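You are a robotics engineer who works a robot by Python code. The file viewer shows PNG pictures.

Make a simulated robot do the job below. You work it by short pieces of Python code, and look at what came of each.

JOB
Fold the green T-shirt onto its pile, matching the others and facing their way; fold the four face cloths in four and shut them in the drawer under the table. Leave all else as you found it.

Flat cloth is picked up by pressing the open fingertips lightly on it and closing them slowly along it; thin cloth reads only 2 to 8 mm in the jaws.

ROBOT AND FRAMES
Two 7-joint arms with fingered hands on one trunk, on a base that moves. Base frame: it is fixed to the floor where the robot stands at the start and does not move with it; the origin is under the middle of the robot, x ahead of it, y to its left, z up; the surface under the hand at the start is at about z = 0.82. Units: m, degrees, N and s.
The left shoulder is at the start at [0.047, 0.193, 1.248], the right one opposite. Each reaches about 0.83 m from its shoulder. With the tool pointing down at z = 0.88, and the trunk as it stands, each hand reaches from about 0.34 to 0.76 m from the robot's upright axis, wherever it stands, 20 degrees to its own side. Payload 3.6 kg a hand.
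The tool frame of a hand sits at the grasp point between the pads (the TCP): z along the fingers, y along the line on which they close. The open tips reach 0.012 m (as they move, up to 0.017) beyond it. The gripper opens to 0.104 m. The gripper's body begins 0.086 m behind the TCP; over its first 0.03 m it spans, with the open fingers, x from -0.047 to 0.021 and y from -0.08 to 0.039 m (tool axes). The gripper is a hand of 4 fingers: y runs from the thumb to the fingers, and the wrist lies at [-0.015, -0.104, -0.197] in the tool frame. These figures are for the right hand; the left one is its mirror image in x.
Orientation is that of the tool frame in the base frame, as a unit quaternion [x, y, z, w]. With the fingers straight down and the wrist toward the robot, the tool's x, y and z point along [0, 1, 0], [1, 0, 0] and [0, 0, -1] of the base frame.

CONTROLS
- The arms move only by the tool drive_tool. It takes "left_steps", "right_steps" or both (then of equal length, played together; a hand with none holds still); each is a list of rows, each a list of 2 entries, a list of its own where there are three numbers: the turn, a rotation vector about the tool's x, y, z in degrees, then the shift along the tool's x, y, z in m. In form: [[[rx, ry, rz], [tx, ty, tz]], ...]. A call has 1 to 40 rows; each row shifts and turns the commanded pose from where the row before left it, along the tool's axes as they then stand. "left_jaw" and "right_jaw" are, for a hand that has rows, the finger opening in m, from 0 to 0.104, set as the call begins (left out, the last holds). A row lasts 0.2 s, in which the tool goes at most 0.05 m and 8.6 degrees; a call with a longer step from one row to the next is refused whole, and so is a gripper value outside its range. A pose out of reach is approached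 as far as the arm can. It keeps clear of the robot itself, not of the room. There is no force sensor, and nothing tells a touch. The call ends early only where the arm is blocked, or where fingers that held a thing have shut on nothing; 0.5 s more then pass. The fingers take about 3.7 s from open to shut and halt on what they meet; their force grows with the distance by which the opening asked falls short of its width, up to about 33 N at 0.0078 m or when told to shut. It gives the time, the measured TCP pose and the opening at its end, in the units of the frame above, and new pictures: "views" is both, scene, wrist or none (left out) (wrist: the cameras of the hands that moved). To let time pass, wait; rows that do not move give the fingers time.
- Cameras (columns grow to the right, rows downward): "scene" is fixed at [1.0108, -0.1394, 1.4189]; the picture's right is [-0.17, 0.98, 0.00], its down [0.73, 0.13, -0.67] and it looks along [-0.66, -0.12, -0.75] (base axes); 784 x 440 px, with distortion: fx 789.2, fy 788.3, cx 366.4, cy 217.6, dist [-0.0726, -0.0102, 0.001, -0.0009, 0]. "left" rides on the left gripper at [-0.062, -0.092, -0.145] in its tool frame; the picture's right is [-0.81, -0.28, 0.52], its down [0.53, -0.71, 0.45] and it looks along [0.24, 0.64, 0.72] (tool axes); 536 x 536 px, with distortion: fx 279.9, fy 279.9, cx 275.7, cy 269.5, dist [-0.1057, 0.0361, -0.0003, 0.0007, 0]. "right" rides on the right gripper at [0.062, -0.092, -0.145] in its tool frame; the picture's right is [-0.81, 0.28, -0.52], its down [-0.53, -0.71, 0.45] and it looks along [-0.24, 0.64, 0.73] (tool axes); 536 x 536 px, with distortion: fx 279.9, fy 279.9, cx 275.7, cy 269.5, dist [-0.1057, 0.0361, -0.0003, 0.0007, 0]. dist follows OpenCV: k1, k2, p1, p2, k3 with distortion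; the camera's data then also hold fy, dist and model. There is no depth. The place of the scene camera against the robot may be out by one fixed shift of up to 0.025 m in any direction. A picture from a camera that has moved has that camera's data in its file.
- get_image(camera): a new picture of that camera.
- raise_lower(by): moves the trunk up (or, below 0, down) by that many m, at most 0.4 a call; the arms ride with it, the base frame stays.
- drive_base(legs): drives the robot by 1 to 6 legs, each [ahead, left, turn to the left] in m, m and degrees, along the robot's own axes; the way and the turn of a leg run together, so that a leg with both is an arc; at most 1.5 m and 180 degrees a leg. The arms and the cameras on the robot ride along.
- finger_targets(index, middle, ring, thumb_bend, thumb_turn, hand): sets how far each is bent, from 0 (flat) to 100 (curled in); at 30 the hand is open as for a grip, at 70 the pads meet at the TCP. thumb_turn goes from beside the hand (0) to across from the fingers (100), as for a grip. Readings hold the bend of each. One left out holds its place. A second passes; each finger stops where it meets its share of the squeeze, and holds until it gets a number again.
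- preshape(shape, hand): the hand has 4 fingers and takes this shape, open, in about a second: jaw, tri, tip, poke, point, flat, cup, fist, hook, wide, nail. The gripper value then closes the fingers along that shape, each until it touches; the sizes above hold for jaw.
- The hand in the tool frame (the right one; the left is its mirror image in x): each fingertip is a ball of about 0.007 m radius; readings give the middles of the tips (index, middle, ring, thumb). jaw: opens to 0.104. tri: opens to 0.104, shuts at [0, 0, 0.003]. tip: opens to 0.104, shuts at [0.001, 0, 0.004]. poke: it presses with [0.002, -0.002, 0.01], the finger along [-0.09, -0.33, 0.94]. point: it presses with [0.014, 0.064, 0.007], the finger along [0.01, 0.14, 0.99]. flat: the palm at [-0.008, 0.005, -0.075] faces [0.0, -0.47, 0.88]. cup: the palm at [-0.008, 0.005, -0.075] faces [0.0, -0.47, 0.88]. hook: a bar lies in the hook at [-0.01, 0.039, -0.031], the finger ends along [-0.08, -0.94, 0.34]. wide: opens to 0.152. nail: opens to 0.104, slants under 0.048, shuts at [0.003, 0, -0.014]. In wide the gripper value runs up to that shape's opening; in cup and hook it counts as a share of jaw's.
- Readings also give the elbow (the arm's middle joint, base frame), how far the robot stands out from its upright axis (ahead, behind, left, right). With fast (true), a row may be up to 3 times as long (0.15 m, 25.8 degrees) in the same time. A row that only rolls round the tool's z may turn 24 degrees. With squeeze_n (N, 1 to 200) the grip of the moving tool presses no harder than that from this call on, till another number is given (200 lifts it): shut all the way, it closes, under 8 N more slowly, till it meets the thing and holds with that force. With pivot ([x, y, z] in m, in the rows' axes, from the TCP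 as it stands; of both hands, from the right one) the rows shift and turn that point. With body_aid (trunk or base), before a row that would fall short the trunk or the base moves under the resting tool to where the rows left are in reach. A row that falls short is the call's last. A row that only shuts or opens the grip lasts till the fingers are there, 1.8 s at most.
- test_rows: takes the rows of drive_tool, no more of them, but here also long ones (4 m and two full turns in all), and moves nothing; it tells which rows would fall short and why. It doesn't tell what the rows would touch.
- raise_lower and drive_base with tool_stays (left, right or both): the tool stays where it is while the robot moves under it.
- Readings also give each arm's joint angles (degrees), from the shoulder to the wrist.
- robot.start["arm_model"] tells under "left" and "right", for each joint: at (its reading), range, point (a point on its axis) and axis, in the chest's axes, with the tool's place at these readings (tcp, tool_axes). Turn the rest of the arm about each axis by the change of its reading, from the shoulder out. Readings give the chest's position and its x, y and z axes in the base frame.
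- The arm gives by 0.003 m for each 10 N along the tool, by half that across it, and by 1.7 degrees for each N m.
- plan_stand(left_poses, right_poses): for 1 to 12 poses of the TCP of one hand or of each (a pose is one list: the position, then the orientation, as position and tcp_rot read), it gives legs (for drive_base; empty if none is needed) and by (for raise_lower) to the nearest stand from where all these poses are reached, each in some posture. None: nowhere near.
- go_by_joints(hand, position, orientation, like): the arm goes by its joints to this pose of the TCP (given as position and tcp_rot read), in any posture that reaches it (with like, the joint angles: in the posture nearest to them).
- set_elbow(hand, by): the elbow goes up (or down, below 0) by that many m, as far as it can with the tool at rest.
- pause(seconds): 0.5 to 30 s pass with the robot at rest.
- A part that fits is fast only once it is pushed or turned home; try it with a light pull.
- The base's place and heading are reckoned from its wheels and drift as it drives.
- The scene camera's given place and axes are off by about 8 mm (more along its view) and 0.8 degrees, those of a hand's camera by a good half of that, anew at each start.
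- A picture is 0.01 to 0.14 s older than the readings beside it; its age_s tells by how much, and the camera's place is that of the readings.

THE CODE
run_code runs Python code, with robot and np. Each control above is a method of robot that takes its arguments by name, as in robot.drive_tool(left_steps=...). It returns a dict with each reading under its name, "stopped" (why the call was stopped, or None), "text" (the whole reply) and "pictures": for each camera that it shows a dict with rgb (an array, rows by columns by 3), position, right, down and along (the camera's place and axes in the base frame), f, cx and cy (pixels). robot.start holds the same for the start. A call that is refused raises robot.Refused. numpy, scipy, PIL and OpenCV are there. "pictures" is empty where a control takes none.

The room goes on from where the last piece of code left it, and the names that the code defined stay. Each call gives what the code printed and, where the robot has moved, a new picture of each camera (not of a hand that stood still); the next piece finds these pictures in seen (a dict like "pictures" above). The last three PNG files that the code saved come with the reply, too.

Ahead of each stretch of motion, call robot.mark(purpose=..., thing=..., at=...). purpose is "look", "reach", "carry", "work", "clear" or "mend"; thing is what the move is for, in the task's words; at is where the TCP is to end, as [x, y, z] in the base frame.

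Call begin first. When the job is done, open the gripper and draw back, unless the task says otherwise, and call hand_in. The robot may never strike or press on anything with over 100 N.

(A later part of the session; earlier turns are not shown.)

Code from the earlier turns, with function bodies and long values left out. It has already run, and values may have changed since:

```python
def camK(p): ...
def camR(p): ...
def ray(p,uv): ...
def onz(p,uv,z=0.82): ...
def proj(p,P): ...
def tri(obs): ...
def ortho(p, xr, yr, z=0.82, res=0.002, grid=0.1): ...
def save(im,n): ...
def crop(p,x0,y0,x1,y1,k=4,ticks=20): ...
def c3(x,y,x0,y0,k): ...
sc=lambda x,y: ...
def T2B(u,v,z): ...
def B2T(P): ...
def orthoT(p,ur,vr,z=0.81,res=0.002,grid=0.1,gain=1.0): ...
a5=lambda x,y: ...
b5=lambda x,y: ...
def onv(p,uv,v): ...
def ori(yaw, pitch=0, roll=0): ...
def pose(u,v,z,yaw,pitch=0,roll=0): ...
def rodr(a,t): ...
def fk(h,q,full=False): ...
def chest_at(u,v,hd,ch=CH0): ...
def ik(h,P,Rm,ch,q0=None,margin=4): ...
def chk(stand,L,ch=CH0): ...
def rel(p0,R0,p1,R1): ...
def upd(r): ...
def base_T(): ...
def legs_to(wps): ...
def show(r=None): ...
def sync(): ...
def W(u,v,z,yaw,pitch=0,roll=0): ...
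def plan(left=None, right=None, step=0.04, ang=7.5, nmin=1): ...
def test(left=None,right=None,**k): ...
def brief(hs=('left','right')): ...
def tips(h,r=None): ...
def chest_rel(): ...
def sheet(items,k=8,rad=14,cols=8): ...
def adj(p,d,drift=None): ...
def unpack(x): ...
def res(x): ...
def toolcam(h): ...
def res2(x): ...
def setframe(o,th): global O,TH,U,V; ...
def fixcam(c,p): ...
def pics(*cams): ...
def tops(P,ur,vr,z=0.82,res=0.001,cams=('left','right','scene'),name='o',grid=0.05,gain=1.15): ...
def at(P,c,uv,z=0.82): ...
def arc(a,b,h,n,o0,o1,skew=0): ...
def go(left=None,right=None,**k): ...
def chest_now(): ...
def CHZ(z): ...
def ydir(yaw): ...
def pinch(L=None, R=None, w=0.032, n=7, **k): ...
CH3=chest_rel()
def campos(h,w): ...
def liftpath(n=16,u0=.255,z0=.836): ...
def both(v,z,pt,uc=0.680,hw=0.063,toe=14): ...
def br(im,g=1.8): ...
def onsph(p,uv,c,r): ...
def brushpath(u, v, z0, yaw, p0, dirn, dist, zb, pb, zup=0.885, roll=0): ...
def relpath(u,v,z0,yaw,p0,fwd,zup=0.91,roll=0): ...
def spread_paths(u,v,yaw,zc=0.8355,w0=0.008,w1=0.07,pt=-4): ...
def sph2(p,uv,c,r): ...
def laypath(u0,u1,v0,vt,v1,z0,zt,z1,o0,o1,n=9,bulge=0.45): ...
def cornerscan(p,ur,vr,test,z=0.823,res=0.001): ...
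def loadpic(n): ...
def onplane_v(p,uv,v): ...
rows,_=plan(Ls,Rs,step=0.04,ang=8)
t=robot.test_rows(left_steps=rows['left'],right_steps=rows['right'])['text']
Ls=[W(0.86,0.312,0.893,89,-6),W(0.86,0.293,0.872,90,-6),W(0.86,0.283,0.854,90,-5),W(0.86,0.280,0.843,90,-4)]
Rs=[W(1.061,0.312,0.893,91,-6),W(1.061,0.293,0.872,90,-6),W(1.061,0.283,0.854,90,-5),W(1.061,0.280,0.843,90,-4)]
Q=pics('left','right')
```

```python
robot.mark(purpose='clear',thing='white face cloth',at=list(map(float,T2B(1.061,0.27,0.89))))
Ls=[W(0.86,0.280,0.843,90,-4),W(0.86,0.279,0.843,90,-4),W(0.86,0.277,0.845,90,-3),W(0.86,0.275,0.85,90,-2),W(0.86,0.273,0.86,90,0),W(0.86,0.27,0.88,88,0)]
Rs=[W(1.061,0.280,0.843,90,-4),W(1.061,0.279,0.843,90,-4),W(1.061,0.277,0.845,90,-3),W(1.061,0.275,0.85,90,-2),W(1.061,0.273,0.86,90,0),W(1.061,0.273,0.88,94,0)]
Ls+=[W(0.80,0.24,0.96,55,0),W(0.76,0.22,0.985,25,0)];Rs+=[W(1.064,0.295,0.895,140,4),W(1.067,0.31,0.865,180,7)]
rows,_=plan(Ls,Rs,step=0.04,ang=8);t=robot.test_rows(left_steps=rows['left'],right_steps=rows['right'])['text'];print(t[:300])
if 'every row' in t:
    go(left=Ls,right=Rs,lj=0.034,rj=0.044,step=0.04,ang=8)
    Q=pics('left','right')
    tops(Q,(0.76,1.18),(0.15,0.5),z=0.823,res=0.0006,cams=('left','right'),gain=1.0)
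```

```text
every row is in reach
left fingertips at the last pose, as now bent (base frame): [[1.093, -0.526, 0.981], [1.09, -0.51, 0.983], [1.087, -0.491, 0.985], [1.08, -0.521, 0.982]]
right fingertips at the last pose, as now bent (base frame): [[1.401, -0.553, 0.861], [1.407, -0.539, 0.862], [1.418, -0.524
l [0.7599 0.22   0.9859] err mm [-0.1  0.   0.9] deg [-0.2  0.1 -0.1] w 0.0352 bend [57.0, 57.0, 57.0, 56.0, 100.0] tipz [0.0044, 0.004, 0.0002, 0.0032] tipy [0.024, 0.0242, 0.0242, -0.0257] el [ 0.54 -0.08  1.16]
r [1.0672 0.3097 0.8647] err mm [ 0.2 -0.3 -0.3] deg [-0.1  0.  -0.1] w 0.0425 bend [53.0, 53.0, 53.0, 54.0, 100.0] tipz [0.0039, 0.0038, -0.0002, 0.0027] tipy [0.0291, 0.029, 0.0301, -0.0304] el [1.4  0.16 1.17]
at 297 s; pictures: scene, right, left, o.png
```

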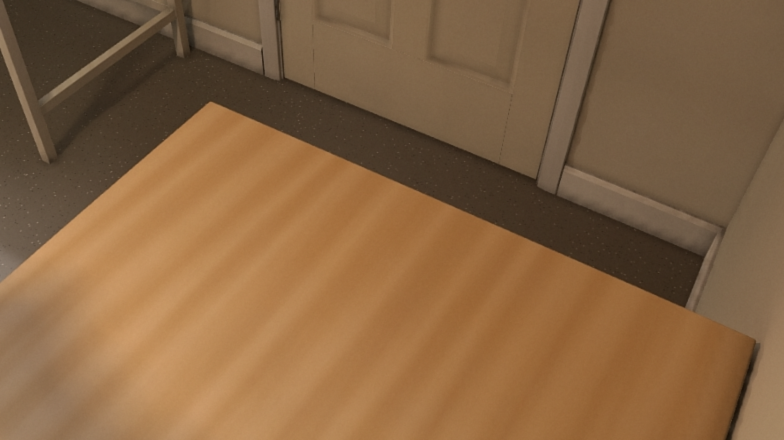

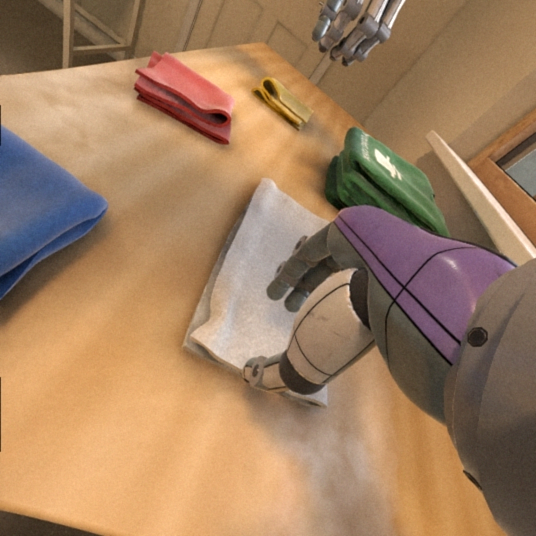

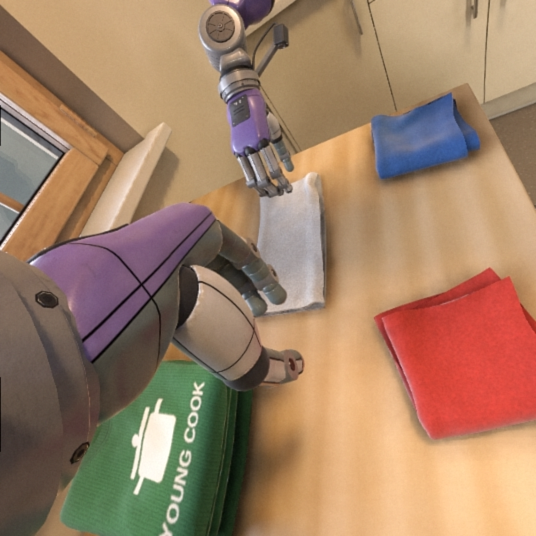

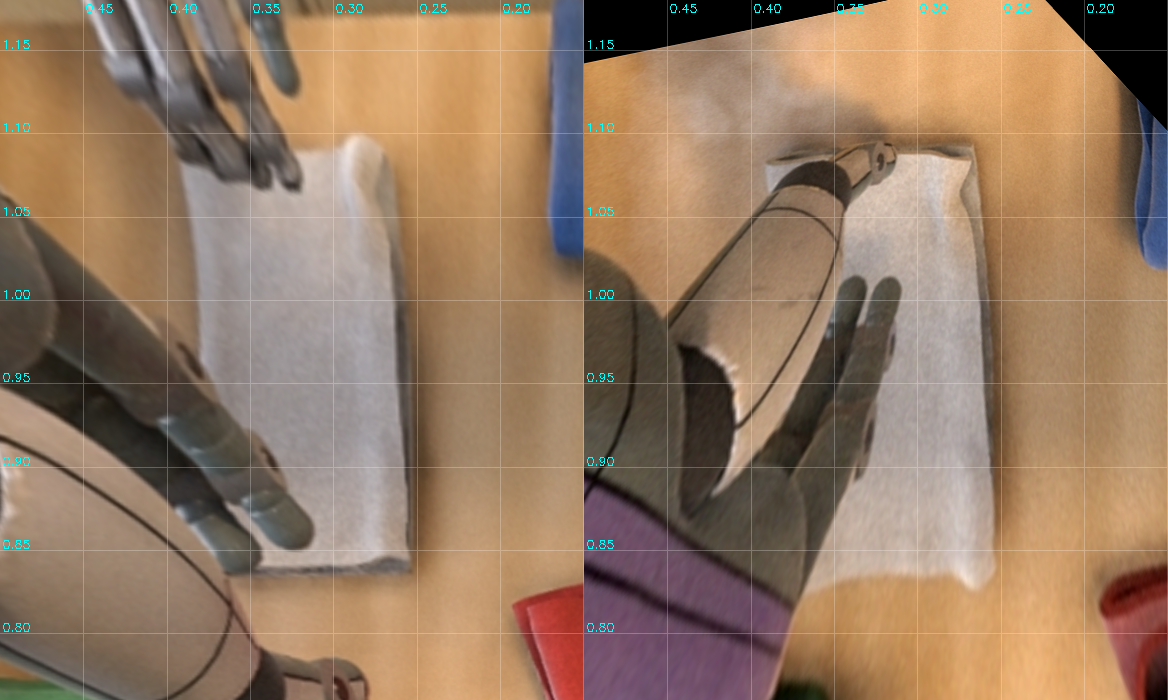

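```python
robot.mark(purpose='reach',thing='white face cloth short end',at=list(map(float,T2B(1.051,0.323,0.8325))))
go(right=[W(1.0695,0.324,0.85,183,7),W(1.0695,0.324,0.8335,183,7)],step=0.016)
n=9
Rs=[W(1.0695-0.018*min(1,(i+1)/7),0.324-0.001*min(1,(i+1)/7),0.8335-0.001*min(1,(i+1)/7),183,7+8*min(1,(i+1)/7)) for i in range(n)]
go(right=Rs,rj=0)
Q=pics('left','right')
save(br(crop(Q['right'],150,250,350,430,k=4),1.3),'z')
tops(Q,(0.76,1.18),(0.15,0.5),z=0.823,res=0.0006,cams=('left','right'),gain=1.0)
```

```text
r [1.0692 0.3243 0.8359] err mm [-0.3  0.3  2.4] deg [-0.1  0.  -0. ] w 0.0429 bend [53.0, 53.0, 53.0, 55.0, 100.0] tipz [0.0039, 0.0038, -0.0002, 0.0032] tipy [0.0291, 0.029, 0.0301, -0.0306] el [1.38 0.17 1.15]
r [1.0507 0.3241 0.8369] err mm [-0.8  1.1  4.4] deg [-0.2 -0.1 -0.1] w 0.0 bend [70.0, 70.0, 72.0, 67.0, 100.0] tipz [0.004, 0.0056, -0.0004, 0.0029] tipy [0.005, 0.005, -0.0008, -0.0112] el [1.38 0.16 1.12]
at 300 s; pictures: scene, right, z.png, o.png
```

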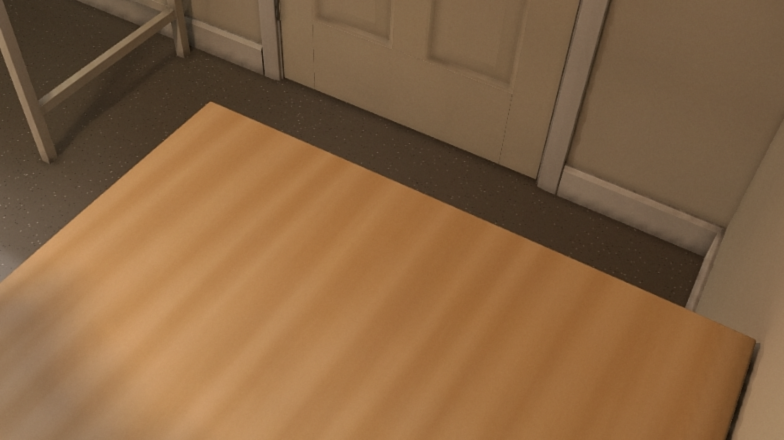

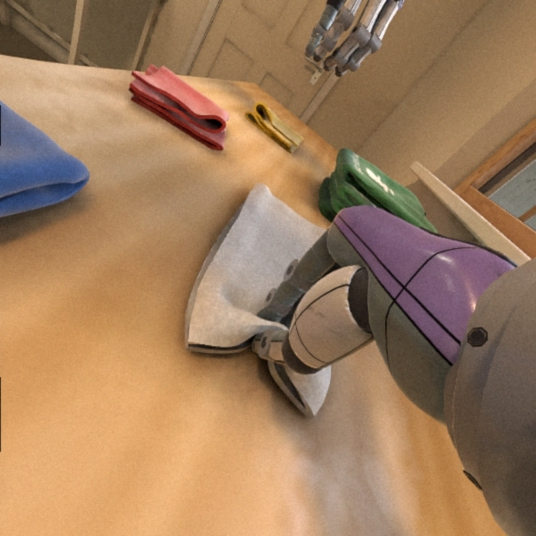

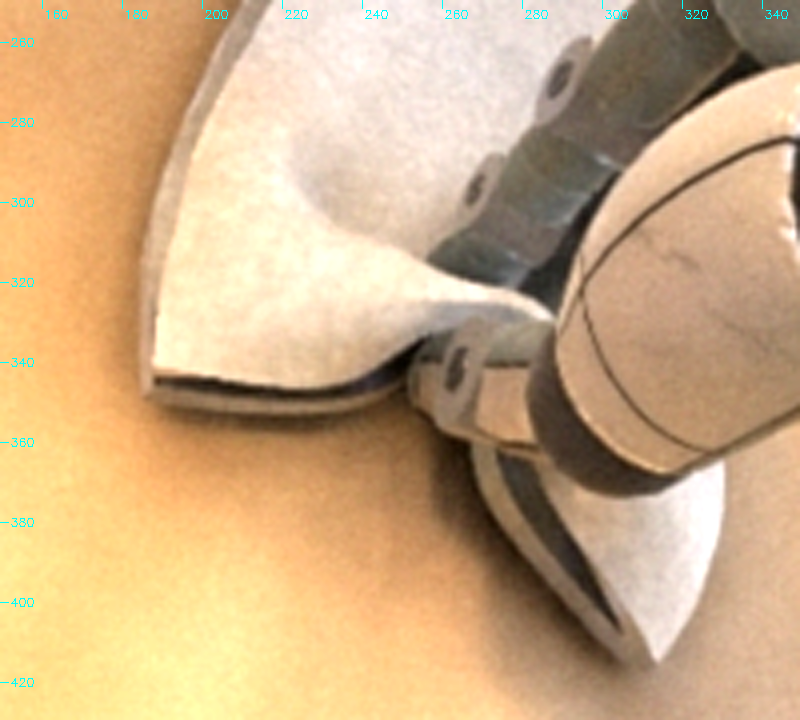

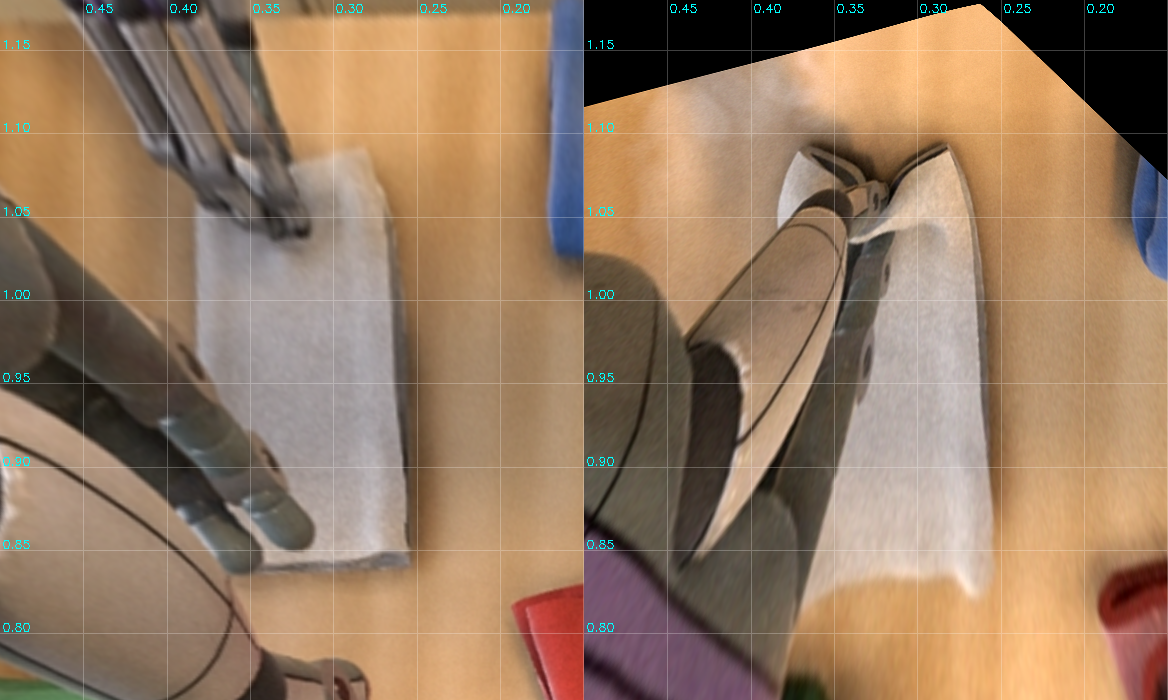

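```python
AR=arc((1.0515,0.323,0.835),(0.882,0.313,0.851),0.064,10,(183,15),(183,-12))
robot.mark(purpose='work',thing='white face cloth second fold',at=list(map(float,AR[-1][0])))
go(right=AR[:2],step=0.04,ang=8)
Q=pics('right')
save(br(crop(Q['right'],150,250,350,450,k=4),1.3),'z')
```

```text
r [1.0352 0.3218 0.8737] err mm [-0.1 -0.2 -0.4] deg [-0.2  0.1 -0.2] w 0.0 bend [68.0, 71.0, 72.0, 68.0, 100.0] tipz [0.0055, 0.0046, -0.0004, 0.0039] tipy [0.0062, 0.0024, -0.0008, -0.009] el [1.37 0.17 1.16]
at 301 s; pictures: scene, right, z.png
```

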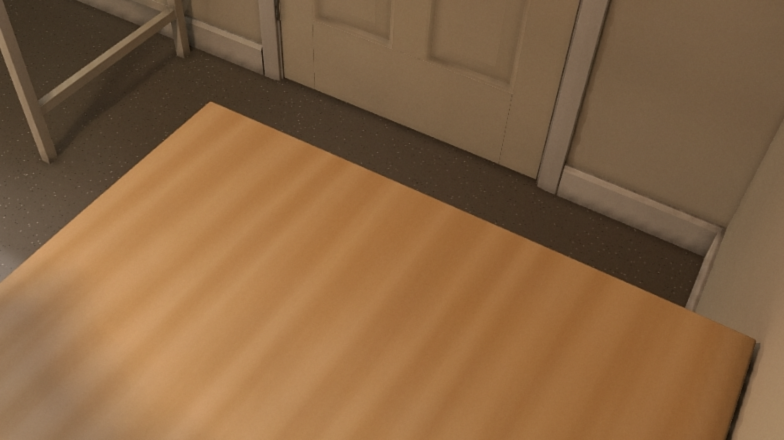

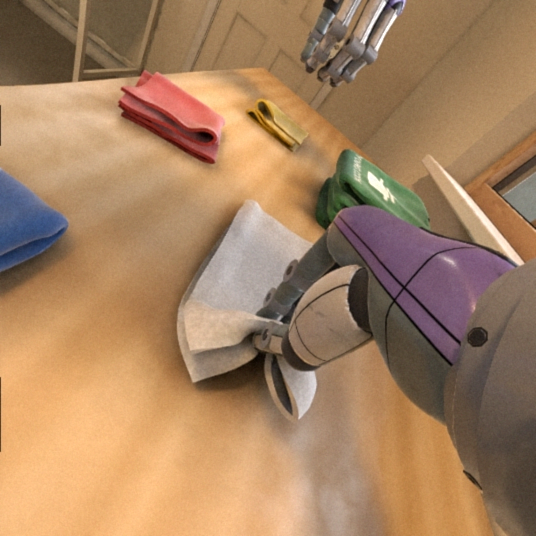

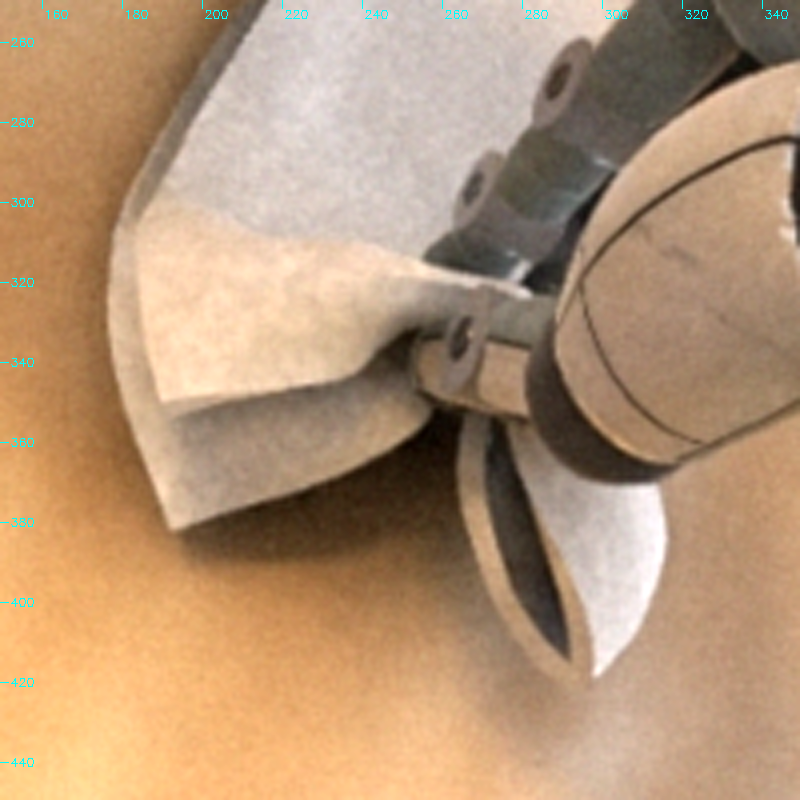

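```python
go(right=AR[2:],step=0.04,ang=8)
Q=pics('left','right')
tops(Q,(0.76,1.06),(0.18,0.46),z=0.826,res=0.0005,cams=('left','right'),gain=1.0)
```

```text
r [0.8813 0.3124 0.8526] err mm [-0.7 -0.6  1.6] deg [-0.3 -0.2  0.1] w 0.0 bend [68.0, 71.0, 72.0, 68.0, 100.0] tipz [0.0055, 0.0046, -0.0004, 0.0039] tipy [0.0044, 0.0024, -0.0008, -0.009] el [1.18 0.22 1.2 ]
at 304 s; pictures: scene, right, o.png
```

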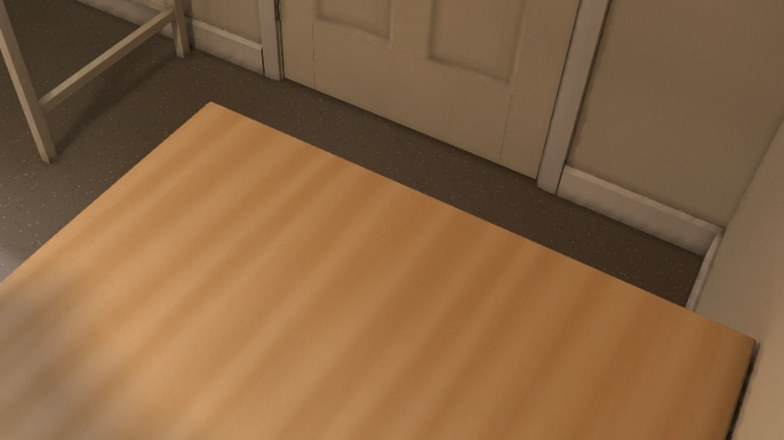

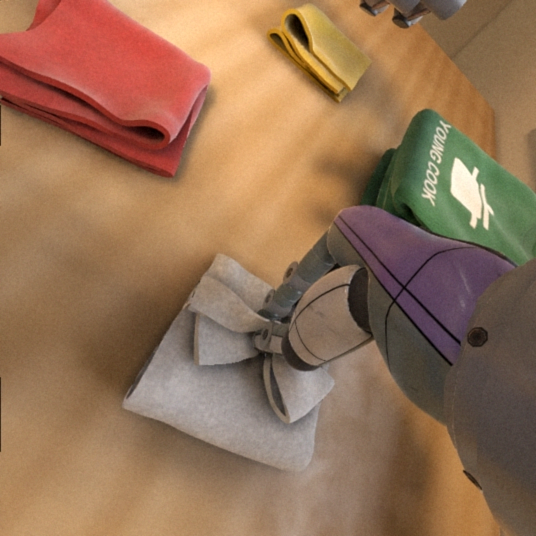

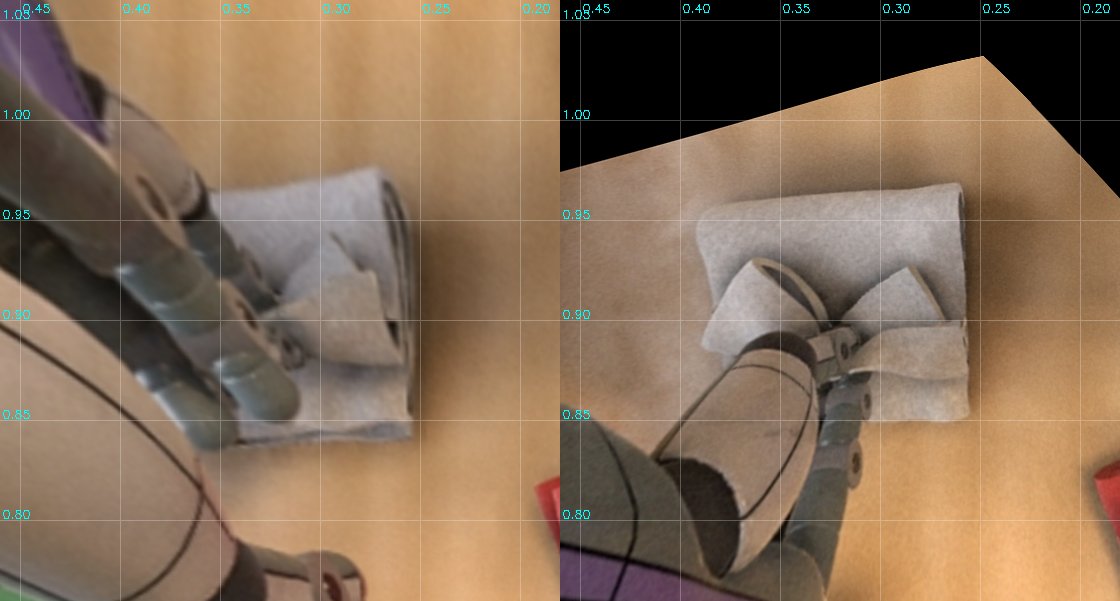

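```python
robot.mark(purpose='clear',thing='white face cloth',at=list(map(float,T2B(0.835,0.31,0.905))))
go(right=relpath(0.882,0.313,0.851,183,-12,0.048,zup=0.905),rj=0.055,step=0.03,ang=8)
Q=pics('left','right')
tops(Q,(0.76,1.06),(0.18,0.46),z=0.828,res=0.0005,cams=('left','right'),gain=1.0)
```

```text
r [0.8335 0.3104 0.9054] err mm [-0.6 -0.1  0.4] deg [-0.1 -0.2  0.1] w 0.0537 bend [49.0, 49.0, 49.0, 50.0, 100.0] tipz [0.004, 0.0027, 0.0005, 0.0028] tipy [0.0337, 0.035, 0.0344, -0.0349] el [1.19 0.22 1.2 ]
at 307 s; pictures: scene, right, o.png
```

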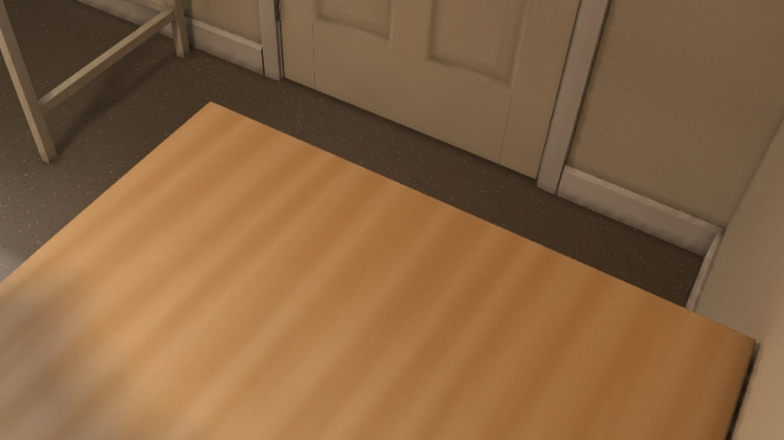

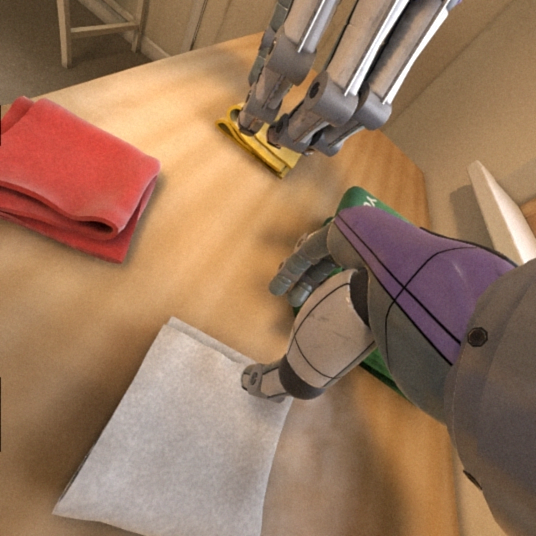

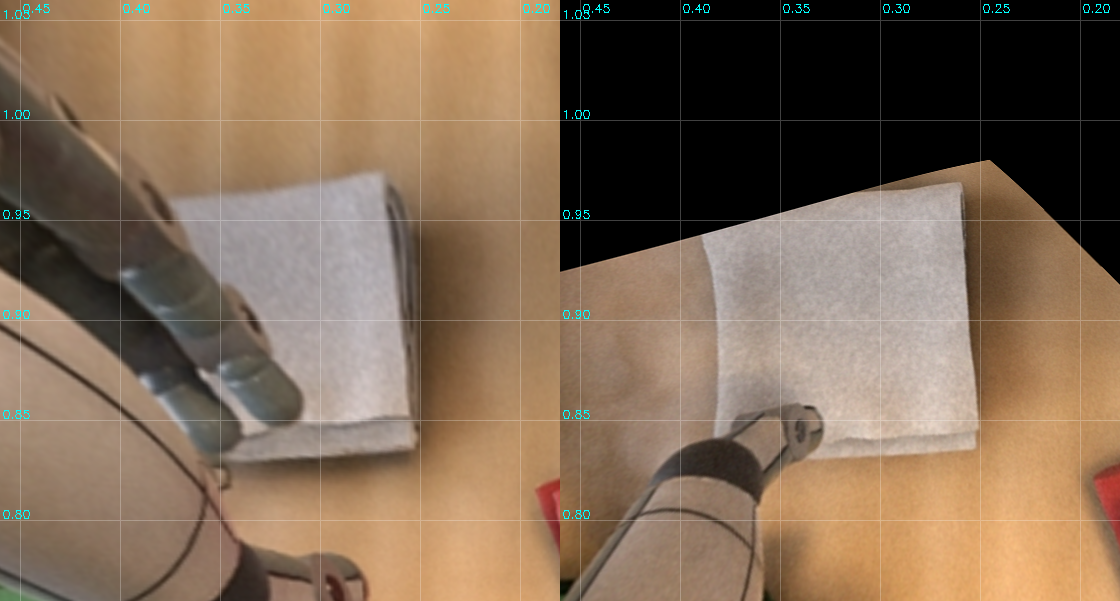

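```python
robot.mark(purpose='reach',thing='white face cloth (folded)',at=list(map(float,T2B(0.951,0.318,0.836))))
Rs=[W(0.95,0.30,0.95,165,0),W(1.09,0.26,0.98,135,0),W(1.2,0.23,0.99,110,5)]
Ls=[W(0.77,0.23,0.98,20,-2),W(0.87,0.285,0.93,10,-8),W(0.95,0.317,0.875,4,-13)]
rows,_=plan(Ls,Rs,step=0.045,ang=8);t=robot.test_rows(left_steps=rows['left'],right_steps=rows['right'])['text'];print(t[:100])
if 'every row' in t:
    go(left=Ls,right=Rs,lj=0.03,step=0.045,ang=8)
    Q=pics('left','right')
    tops(Q,(0.78,1.06),(0.18,0.46),z=0.828,res=0.0005,cams=('left','right'),gain=1.0,grid=0.02)
```

```text
right hand would fall short: row 10, 11 (row 10: joint 4 at its end (1 is at the shoulder); short by
at 307 s; pictures: scene
```

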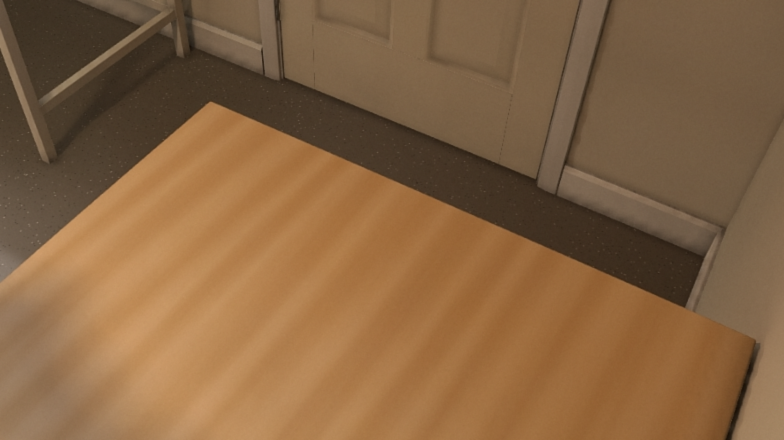

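```python
def tryg(left=None,right=None,step=0.04,ang=8,**k):
    rows,_=plan(left,right,step=step,ang=ang);t=robot.test_rows(**{h+'_steps':v for h,v in rows.items()})['text']
    if 'every row' not in t: print(t[:400]); return False
    go(left=left,right=right,step=step,ang=ang,**k); return True
Rs=[W(0.95,0.31,0.95,165,0),W(1.08,0.31,0.975,138,0),W(1.18,0.31,0.98,112,0)]
if tryg(Ls,Rs,lj=0.03,step=0.045):
    Q=pics('left','right')
    tops(Q,(0.78,1.06),(0.18,0.46),z=0.828,res=0.0005,cams=('left','right'),gain=1.0,grid=0.02)
```

```text
l [0.95   0.3173 0.875 ] err mm [0.  0.3 0. ] deg [0.3 0.1 0.1] w 0.0319 bend [59.0, 59.0, 59.0, 57.0, 100.0] tipz [0.0037, 0.0052, 0.0007, 0.0024] tipy [0.0223, 0.0217, 0.0216, -0.0218] el [0.72 0.1  1.12]
r [1.18   0.3104 0.9796] err mm [-0.   0.4 -0.4] deg [-0.   0.1 -0.1] w 0.0537 bend [49.0, 49.0, 49.0, 50.0, 100.0] tipz [0.004, 0.0027, 0.0005, 0.0028] tipy [0.0337, 0.035, 0.0344, -0.0349] el [1.48 0.07 1.23]
at 309 s; pictures: scene, right, left, o.png
```

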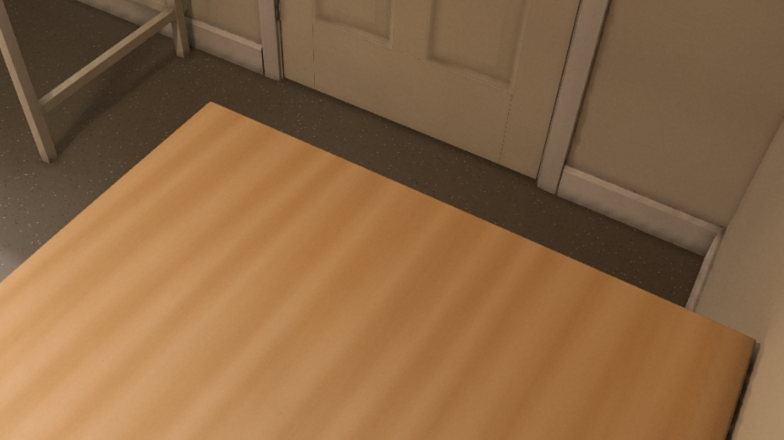

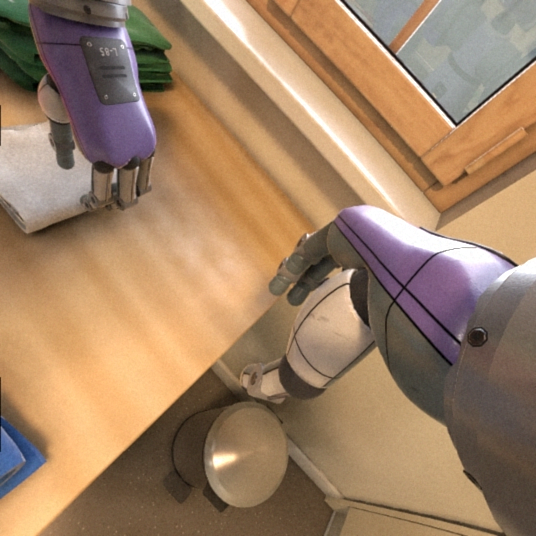

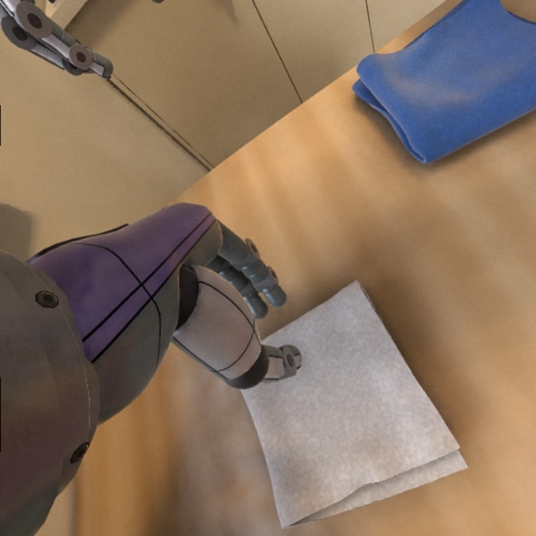

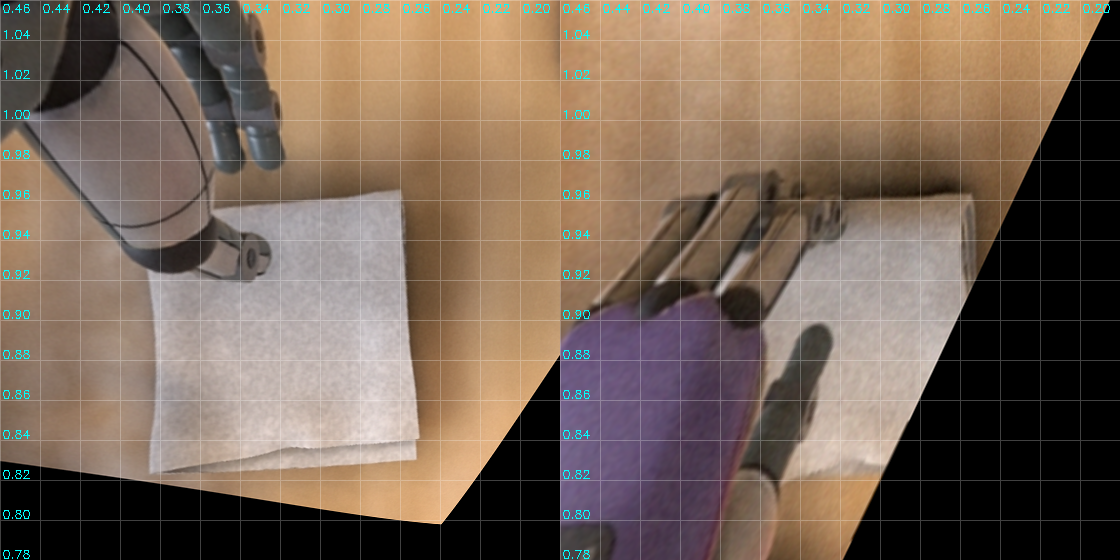

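```python
def foldpinch(h,u,v,yaw,pt=-13,z0=0.8362,z1=0.8335,sh=-0.009,n=7):
    go(**{h:[W(u,v,z0,yaw,pt)]},step=0.014)
    d=ydir(yaw)
    P=[W(u+d[0]*sh*min(1,(i+1)/(n-2)),v+d[1]*sh*min(1,(i+1)/(n-2)),z0+(z1-z0)*min(1,(i+1)/(n-2)),yaw,pt) for i in range(n)]
    go(**{h:P,h[0]+'j':0})
foldpinch('left',0.948,0.324,4)
go(left=[W(0.938,0.323,0.85,4,-13),W(0.93,0.323,0.875,4,-10)],step=0.02)
Q=pics('left','right')
save(np.hstack([br(crop(Q['left'],200,230,480,500,k=3),1.2),br(crop(Q['right'],0,60,280,330,k=3),1.2)]),'z')
```

```text
l [0.9479 0.3242 0.8371] err mm [-0.1  0.2  0.9] deg [0.2 0.3 0.1] w 0.0319 bend [59.0, 59.0, 59.0, 57.0, 100.0] tipz [0.0037, 0.0052, 0.0007, 0.0019] tipy [0.0223, 0.0217, 0.0216, -0.0223] el [0.73 0.1  1.1 ]
l [0.9397 0.3238 0.8363] err mm [0.7 0.4 2.8] deg [ 0.3  0.3 -0.1] w 0.002 bend [69.0, 71.0, 72.0, 62.0, 100.0] tipz [0.0044, 0.0054, -0.0001, 0.0043] tipy [0.0022, 0.0027, 0.0002, -0.0221] el [0.72 0.1  1.1 ]
l [0.9296 0.3229 0.8755] err mm [-0.4 -0.1  0.5] deg [-0.1  0.  -0.1] w 0.0 bend [70.0, 71.0, 72.0, 65.0, 100.0] tipz [0.0044, 0.004, 0.0003, 0.0024] tipy [0.0022, 0.0004, 0.0001, -0.0155] el [0.7  0.09 1.11]
at 313 s; pictures: scene, left, z.png
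```

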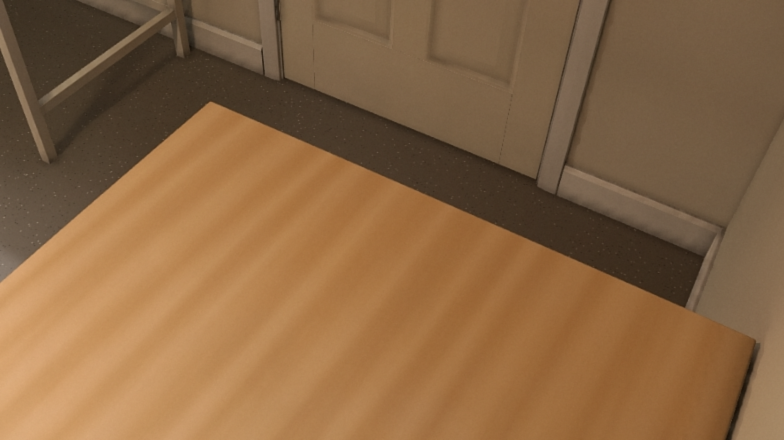

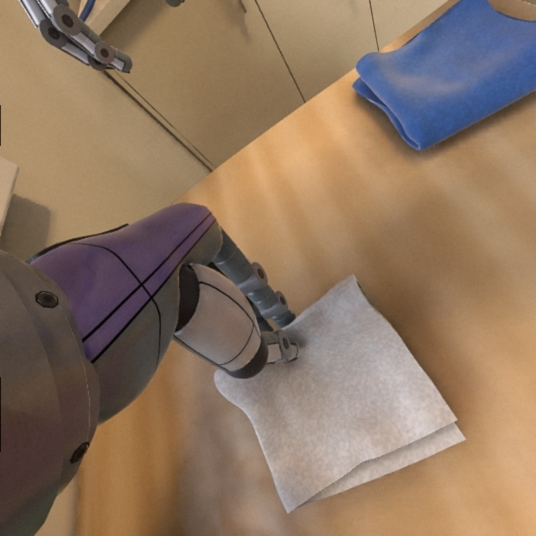

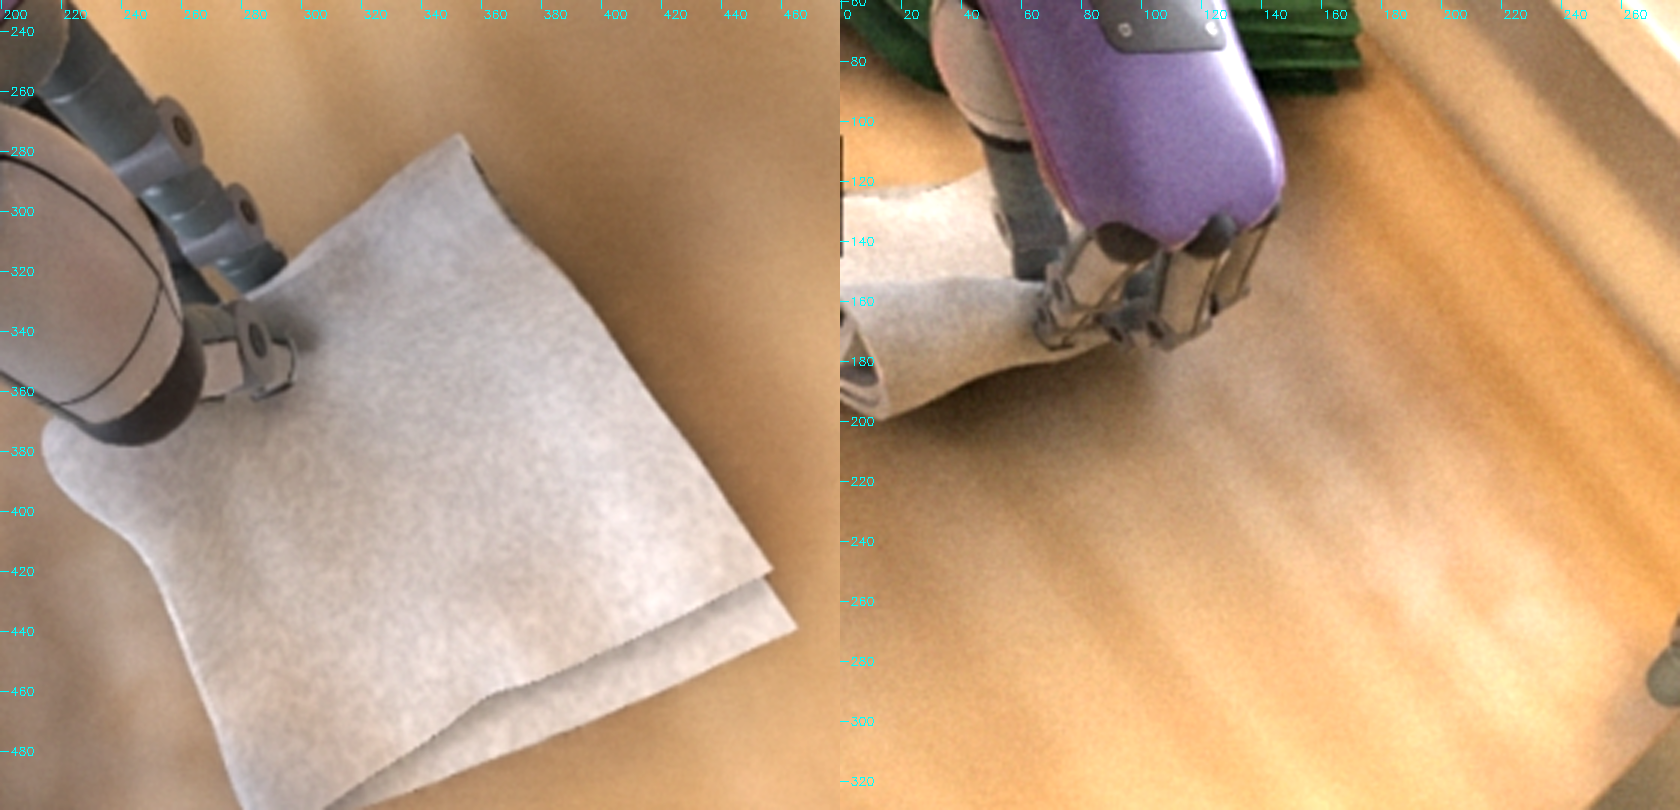

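```python
robot.mark(purpose='carry',thing='white face cloth (folded)',at=list(map(float,T2B(0.72,-0.05,1.0))))
go(left=[W(0.905,0.32,0.92,6,-8),W(0.88,0.30,0.97,10,-4),W(0.85,0.27,1.0,16,0)],step=0.03)
Q=pics('left')
save(br(crop(Q['left'],180,230,480,530,k=3),1.2),'z')
for st in ((0.82,-0.5,90),(0.78,-0.52,90)):
    chk(st,[('right',(0.93,-0.02,0.73,90,45,0)),('right',(0.93,-0.22,0.73,100,30,0)),('right',(0.93,-0.29,0.73,100,10,0)),('right',(1.035,0.10,0.836,180,-13,0)),('right',(1.035,0.10,0.836,175,-13,-10)),('right',(1.0,-0.07,0.72,180,0,0)),('left',(0.82,-0.07,0.72,0,0,0)),('left',(0.735,0.095,0.836,16,13,0)),('right',(0.735,0.095,0.836,196,-13,0))],CH3)
```

```text
l [0.85   0.2698 1.0008] err mm [-0.  -0.2  0.8] deg [-0.2  0.  -0.3] w 0.0 bend [69.0, 71.0, 72.0, 65.0, 100.0] tipz [0.0043, 0.0054, 0.0003, 0.0033] tipy [0.0037, 0.0021, 0.0001, -0.0152] el [0.59 0.01 1.16]
r (0.93, -0.02, 0.73, 90, 45, 0) OK  [ 16  16 -32  91 -91 -32 106] [ 1.08 -0.46  0.9 ]
r (0.93, -0.22, 0.73, 100, 30, 0) OK  [-24   3  -9 118  -3  -2  -2] [ 1.02 -0.66  0.98]
r (0.93, -0.29, 0.73, 100, 10, 0) OK  [-31   6 -13 131 -15 -28  10] [ 1.04 -0.68  1.01]
r (1.035, 0.1, 0.836, 180, -13, 0) OK  [ 80  14 -17  42  46 -94 -88] [ 1.08 -0.17  1.05]
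r (1.035, 0.1, 0.836, 175, -13, -10) OK  [ 69  16 -12  62  44 -92 -83] [ 1.1  -0.21  1.01]
r (1.0, -0.07, 0.72, 180, 0, 0) OK  [ 39  24 -13  83  63 -86 -82] [ 1.14 -0.34  0.93]
l (0.82, -0.07, 0.72, 0, 0, 0) OK  [ 42   6 -24  83  46 -81 -68] [ 0.61 -0.32  0.92]
l (0.735, 0.095, 0.836, 16, 13, 0) OK  [ 65   7  -4  60  55 -84 -72] [ 0.6  -0.22  0.99]
r (0.735, 0.095, 0.836, 196, -13, 0) NO 0.012 3.7 [ 97 -17 -65  11  81 -72 -85] [ 0.9  -0.16  1.13]
r (0.93, -0.02, 0.73, 90, 45, 0) OK  [ 11  -5   1  89 -10   7   4] [ 0.95 -0.5   0.9 ]
r (0.93, -0.22, 0.73, 100, 30, 0) OK  [-21  10  -6 118   0  -4   2] [ 1.02 -0.66  0.97]
r (0.93, -0.29, 0.73, 100, 10, 0) OK  [-28  13  -8 131  -6 -30  10] [ 1.04 -0.69  1.  ]
r (1.035, 0.1, 0.836, 180, -13, 0) OK  [  95   13  -22   11   50  -84 -102] [ 1.04 -0.16  1.13]
r (1.035, 0.1, 0.836, 175, -13, -10) OK  [ 75  17  -9  49  42 -90 -92] [ 1.06 -0.21  1.03]
r (1.0, -0.07, 0.72, 180, 0, 0) OK  [ 43  26 -11  74  65 -88 -88] [ 1.1  -0.34  0.95]
l (0.82, -0.07, 0.72, 0, 0, 0) OK  [ 49   5 -33  75  50 -75 -63] [ 0.58 -0.31  0.93]
l (0.735, 0.095, 0.836, 16, 13, 0) OK  [ 70   4 -10  51  57 -78 -72] [ 0.57 -0.22  1.01]
r (0.735, 0.095, 0.836, 196, -13, 0) NO 0.014 4.4 [ 98 -12 -68  11  86 -72 -89] [ 0.88 -0.17  1.13]
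at 315 s; pictures: scene, left, z.png
```

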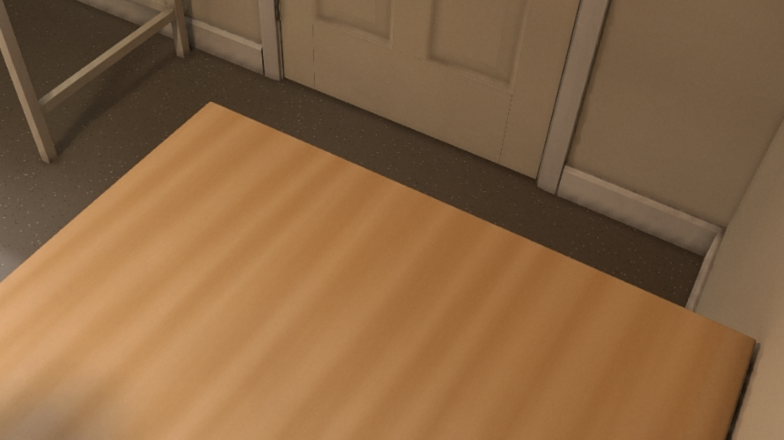

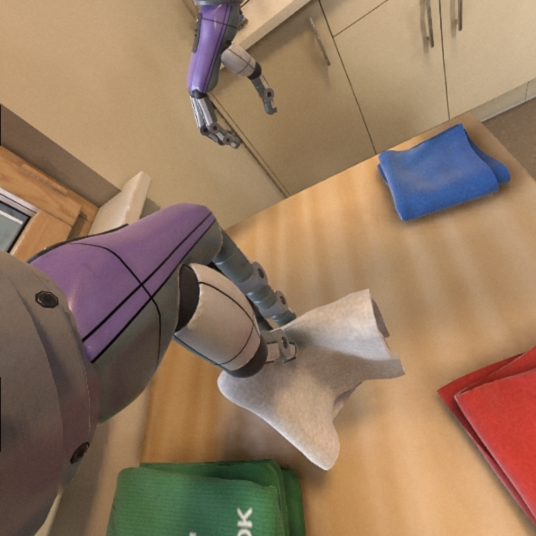

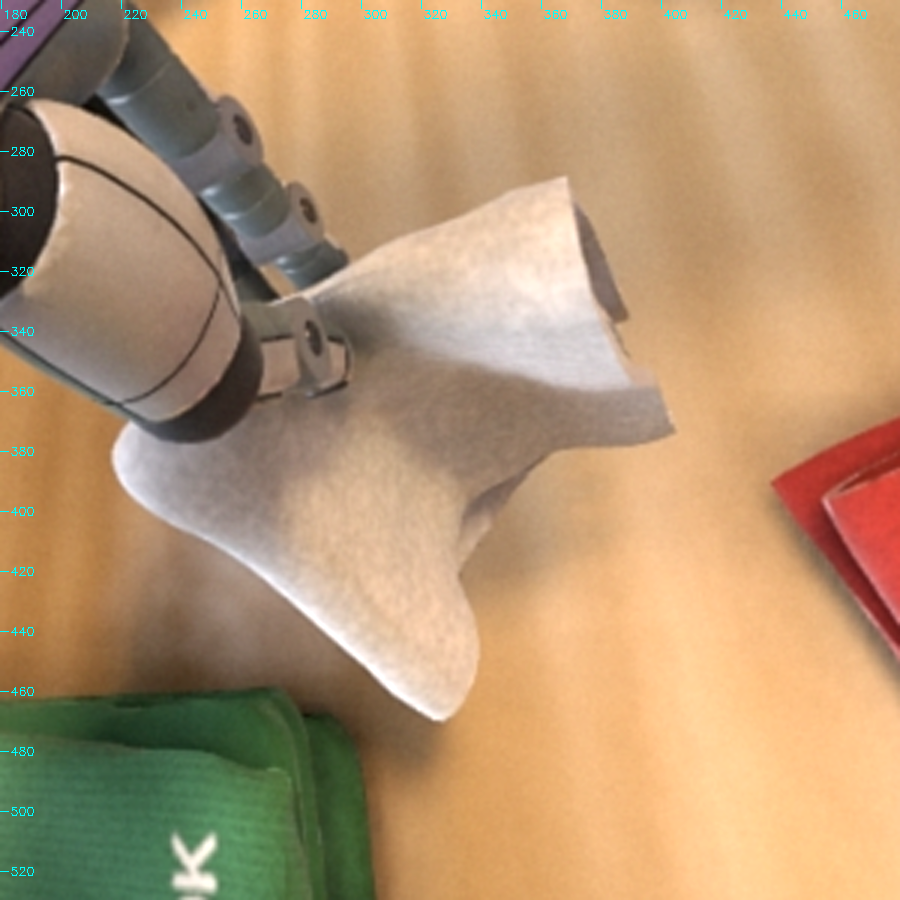

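```python
r=upd(robot.drive_base(legs=legs_to([(0.79,-0.52,90)])));sync();show()
Q=pics('left','right');QD=Q
save(np.hstack([br(Q['left']['rgb'],1.3),br(Q['right']['rgb'],1.3)]),'lr')
```

```text
stopped: None t 320.1 base [ 0.789 -0.521 90.419] out [0.56, 0.26, 0.46, 0.56] trunk [-0.437, 0.099] chest [ 0.7912 -0.4732  1.2145] pitch 24.8
  left [ 0.703  -0.0234  1.0005] w 0.0 q [100.4, 44.2, -71.4, 97.4, 102.5, -69.4, -37.7] el [ 0.398 -0.222  1.155]
  right [ 1.0339 -0.0514  0.9791] w 0.0537 q [138.4, 74.1, -122.7, 128.3, 58.5, -53.5, 55.5] el [ 1.275 -0.344  1.235]
at 320 s; pictures: scene, right, left, lr.png
```

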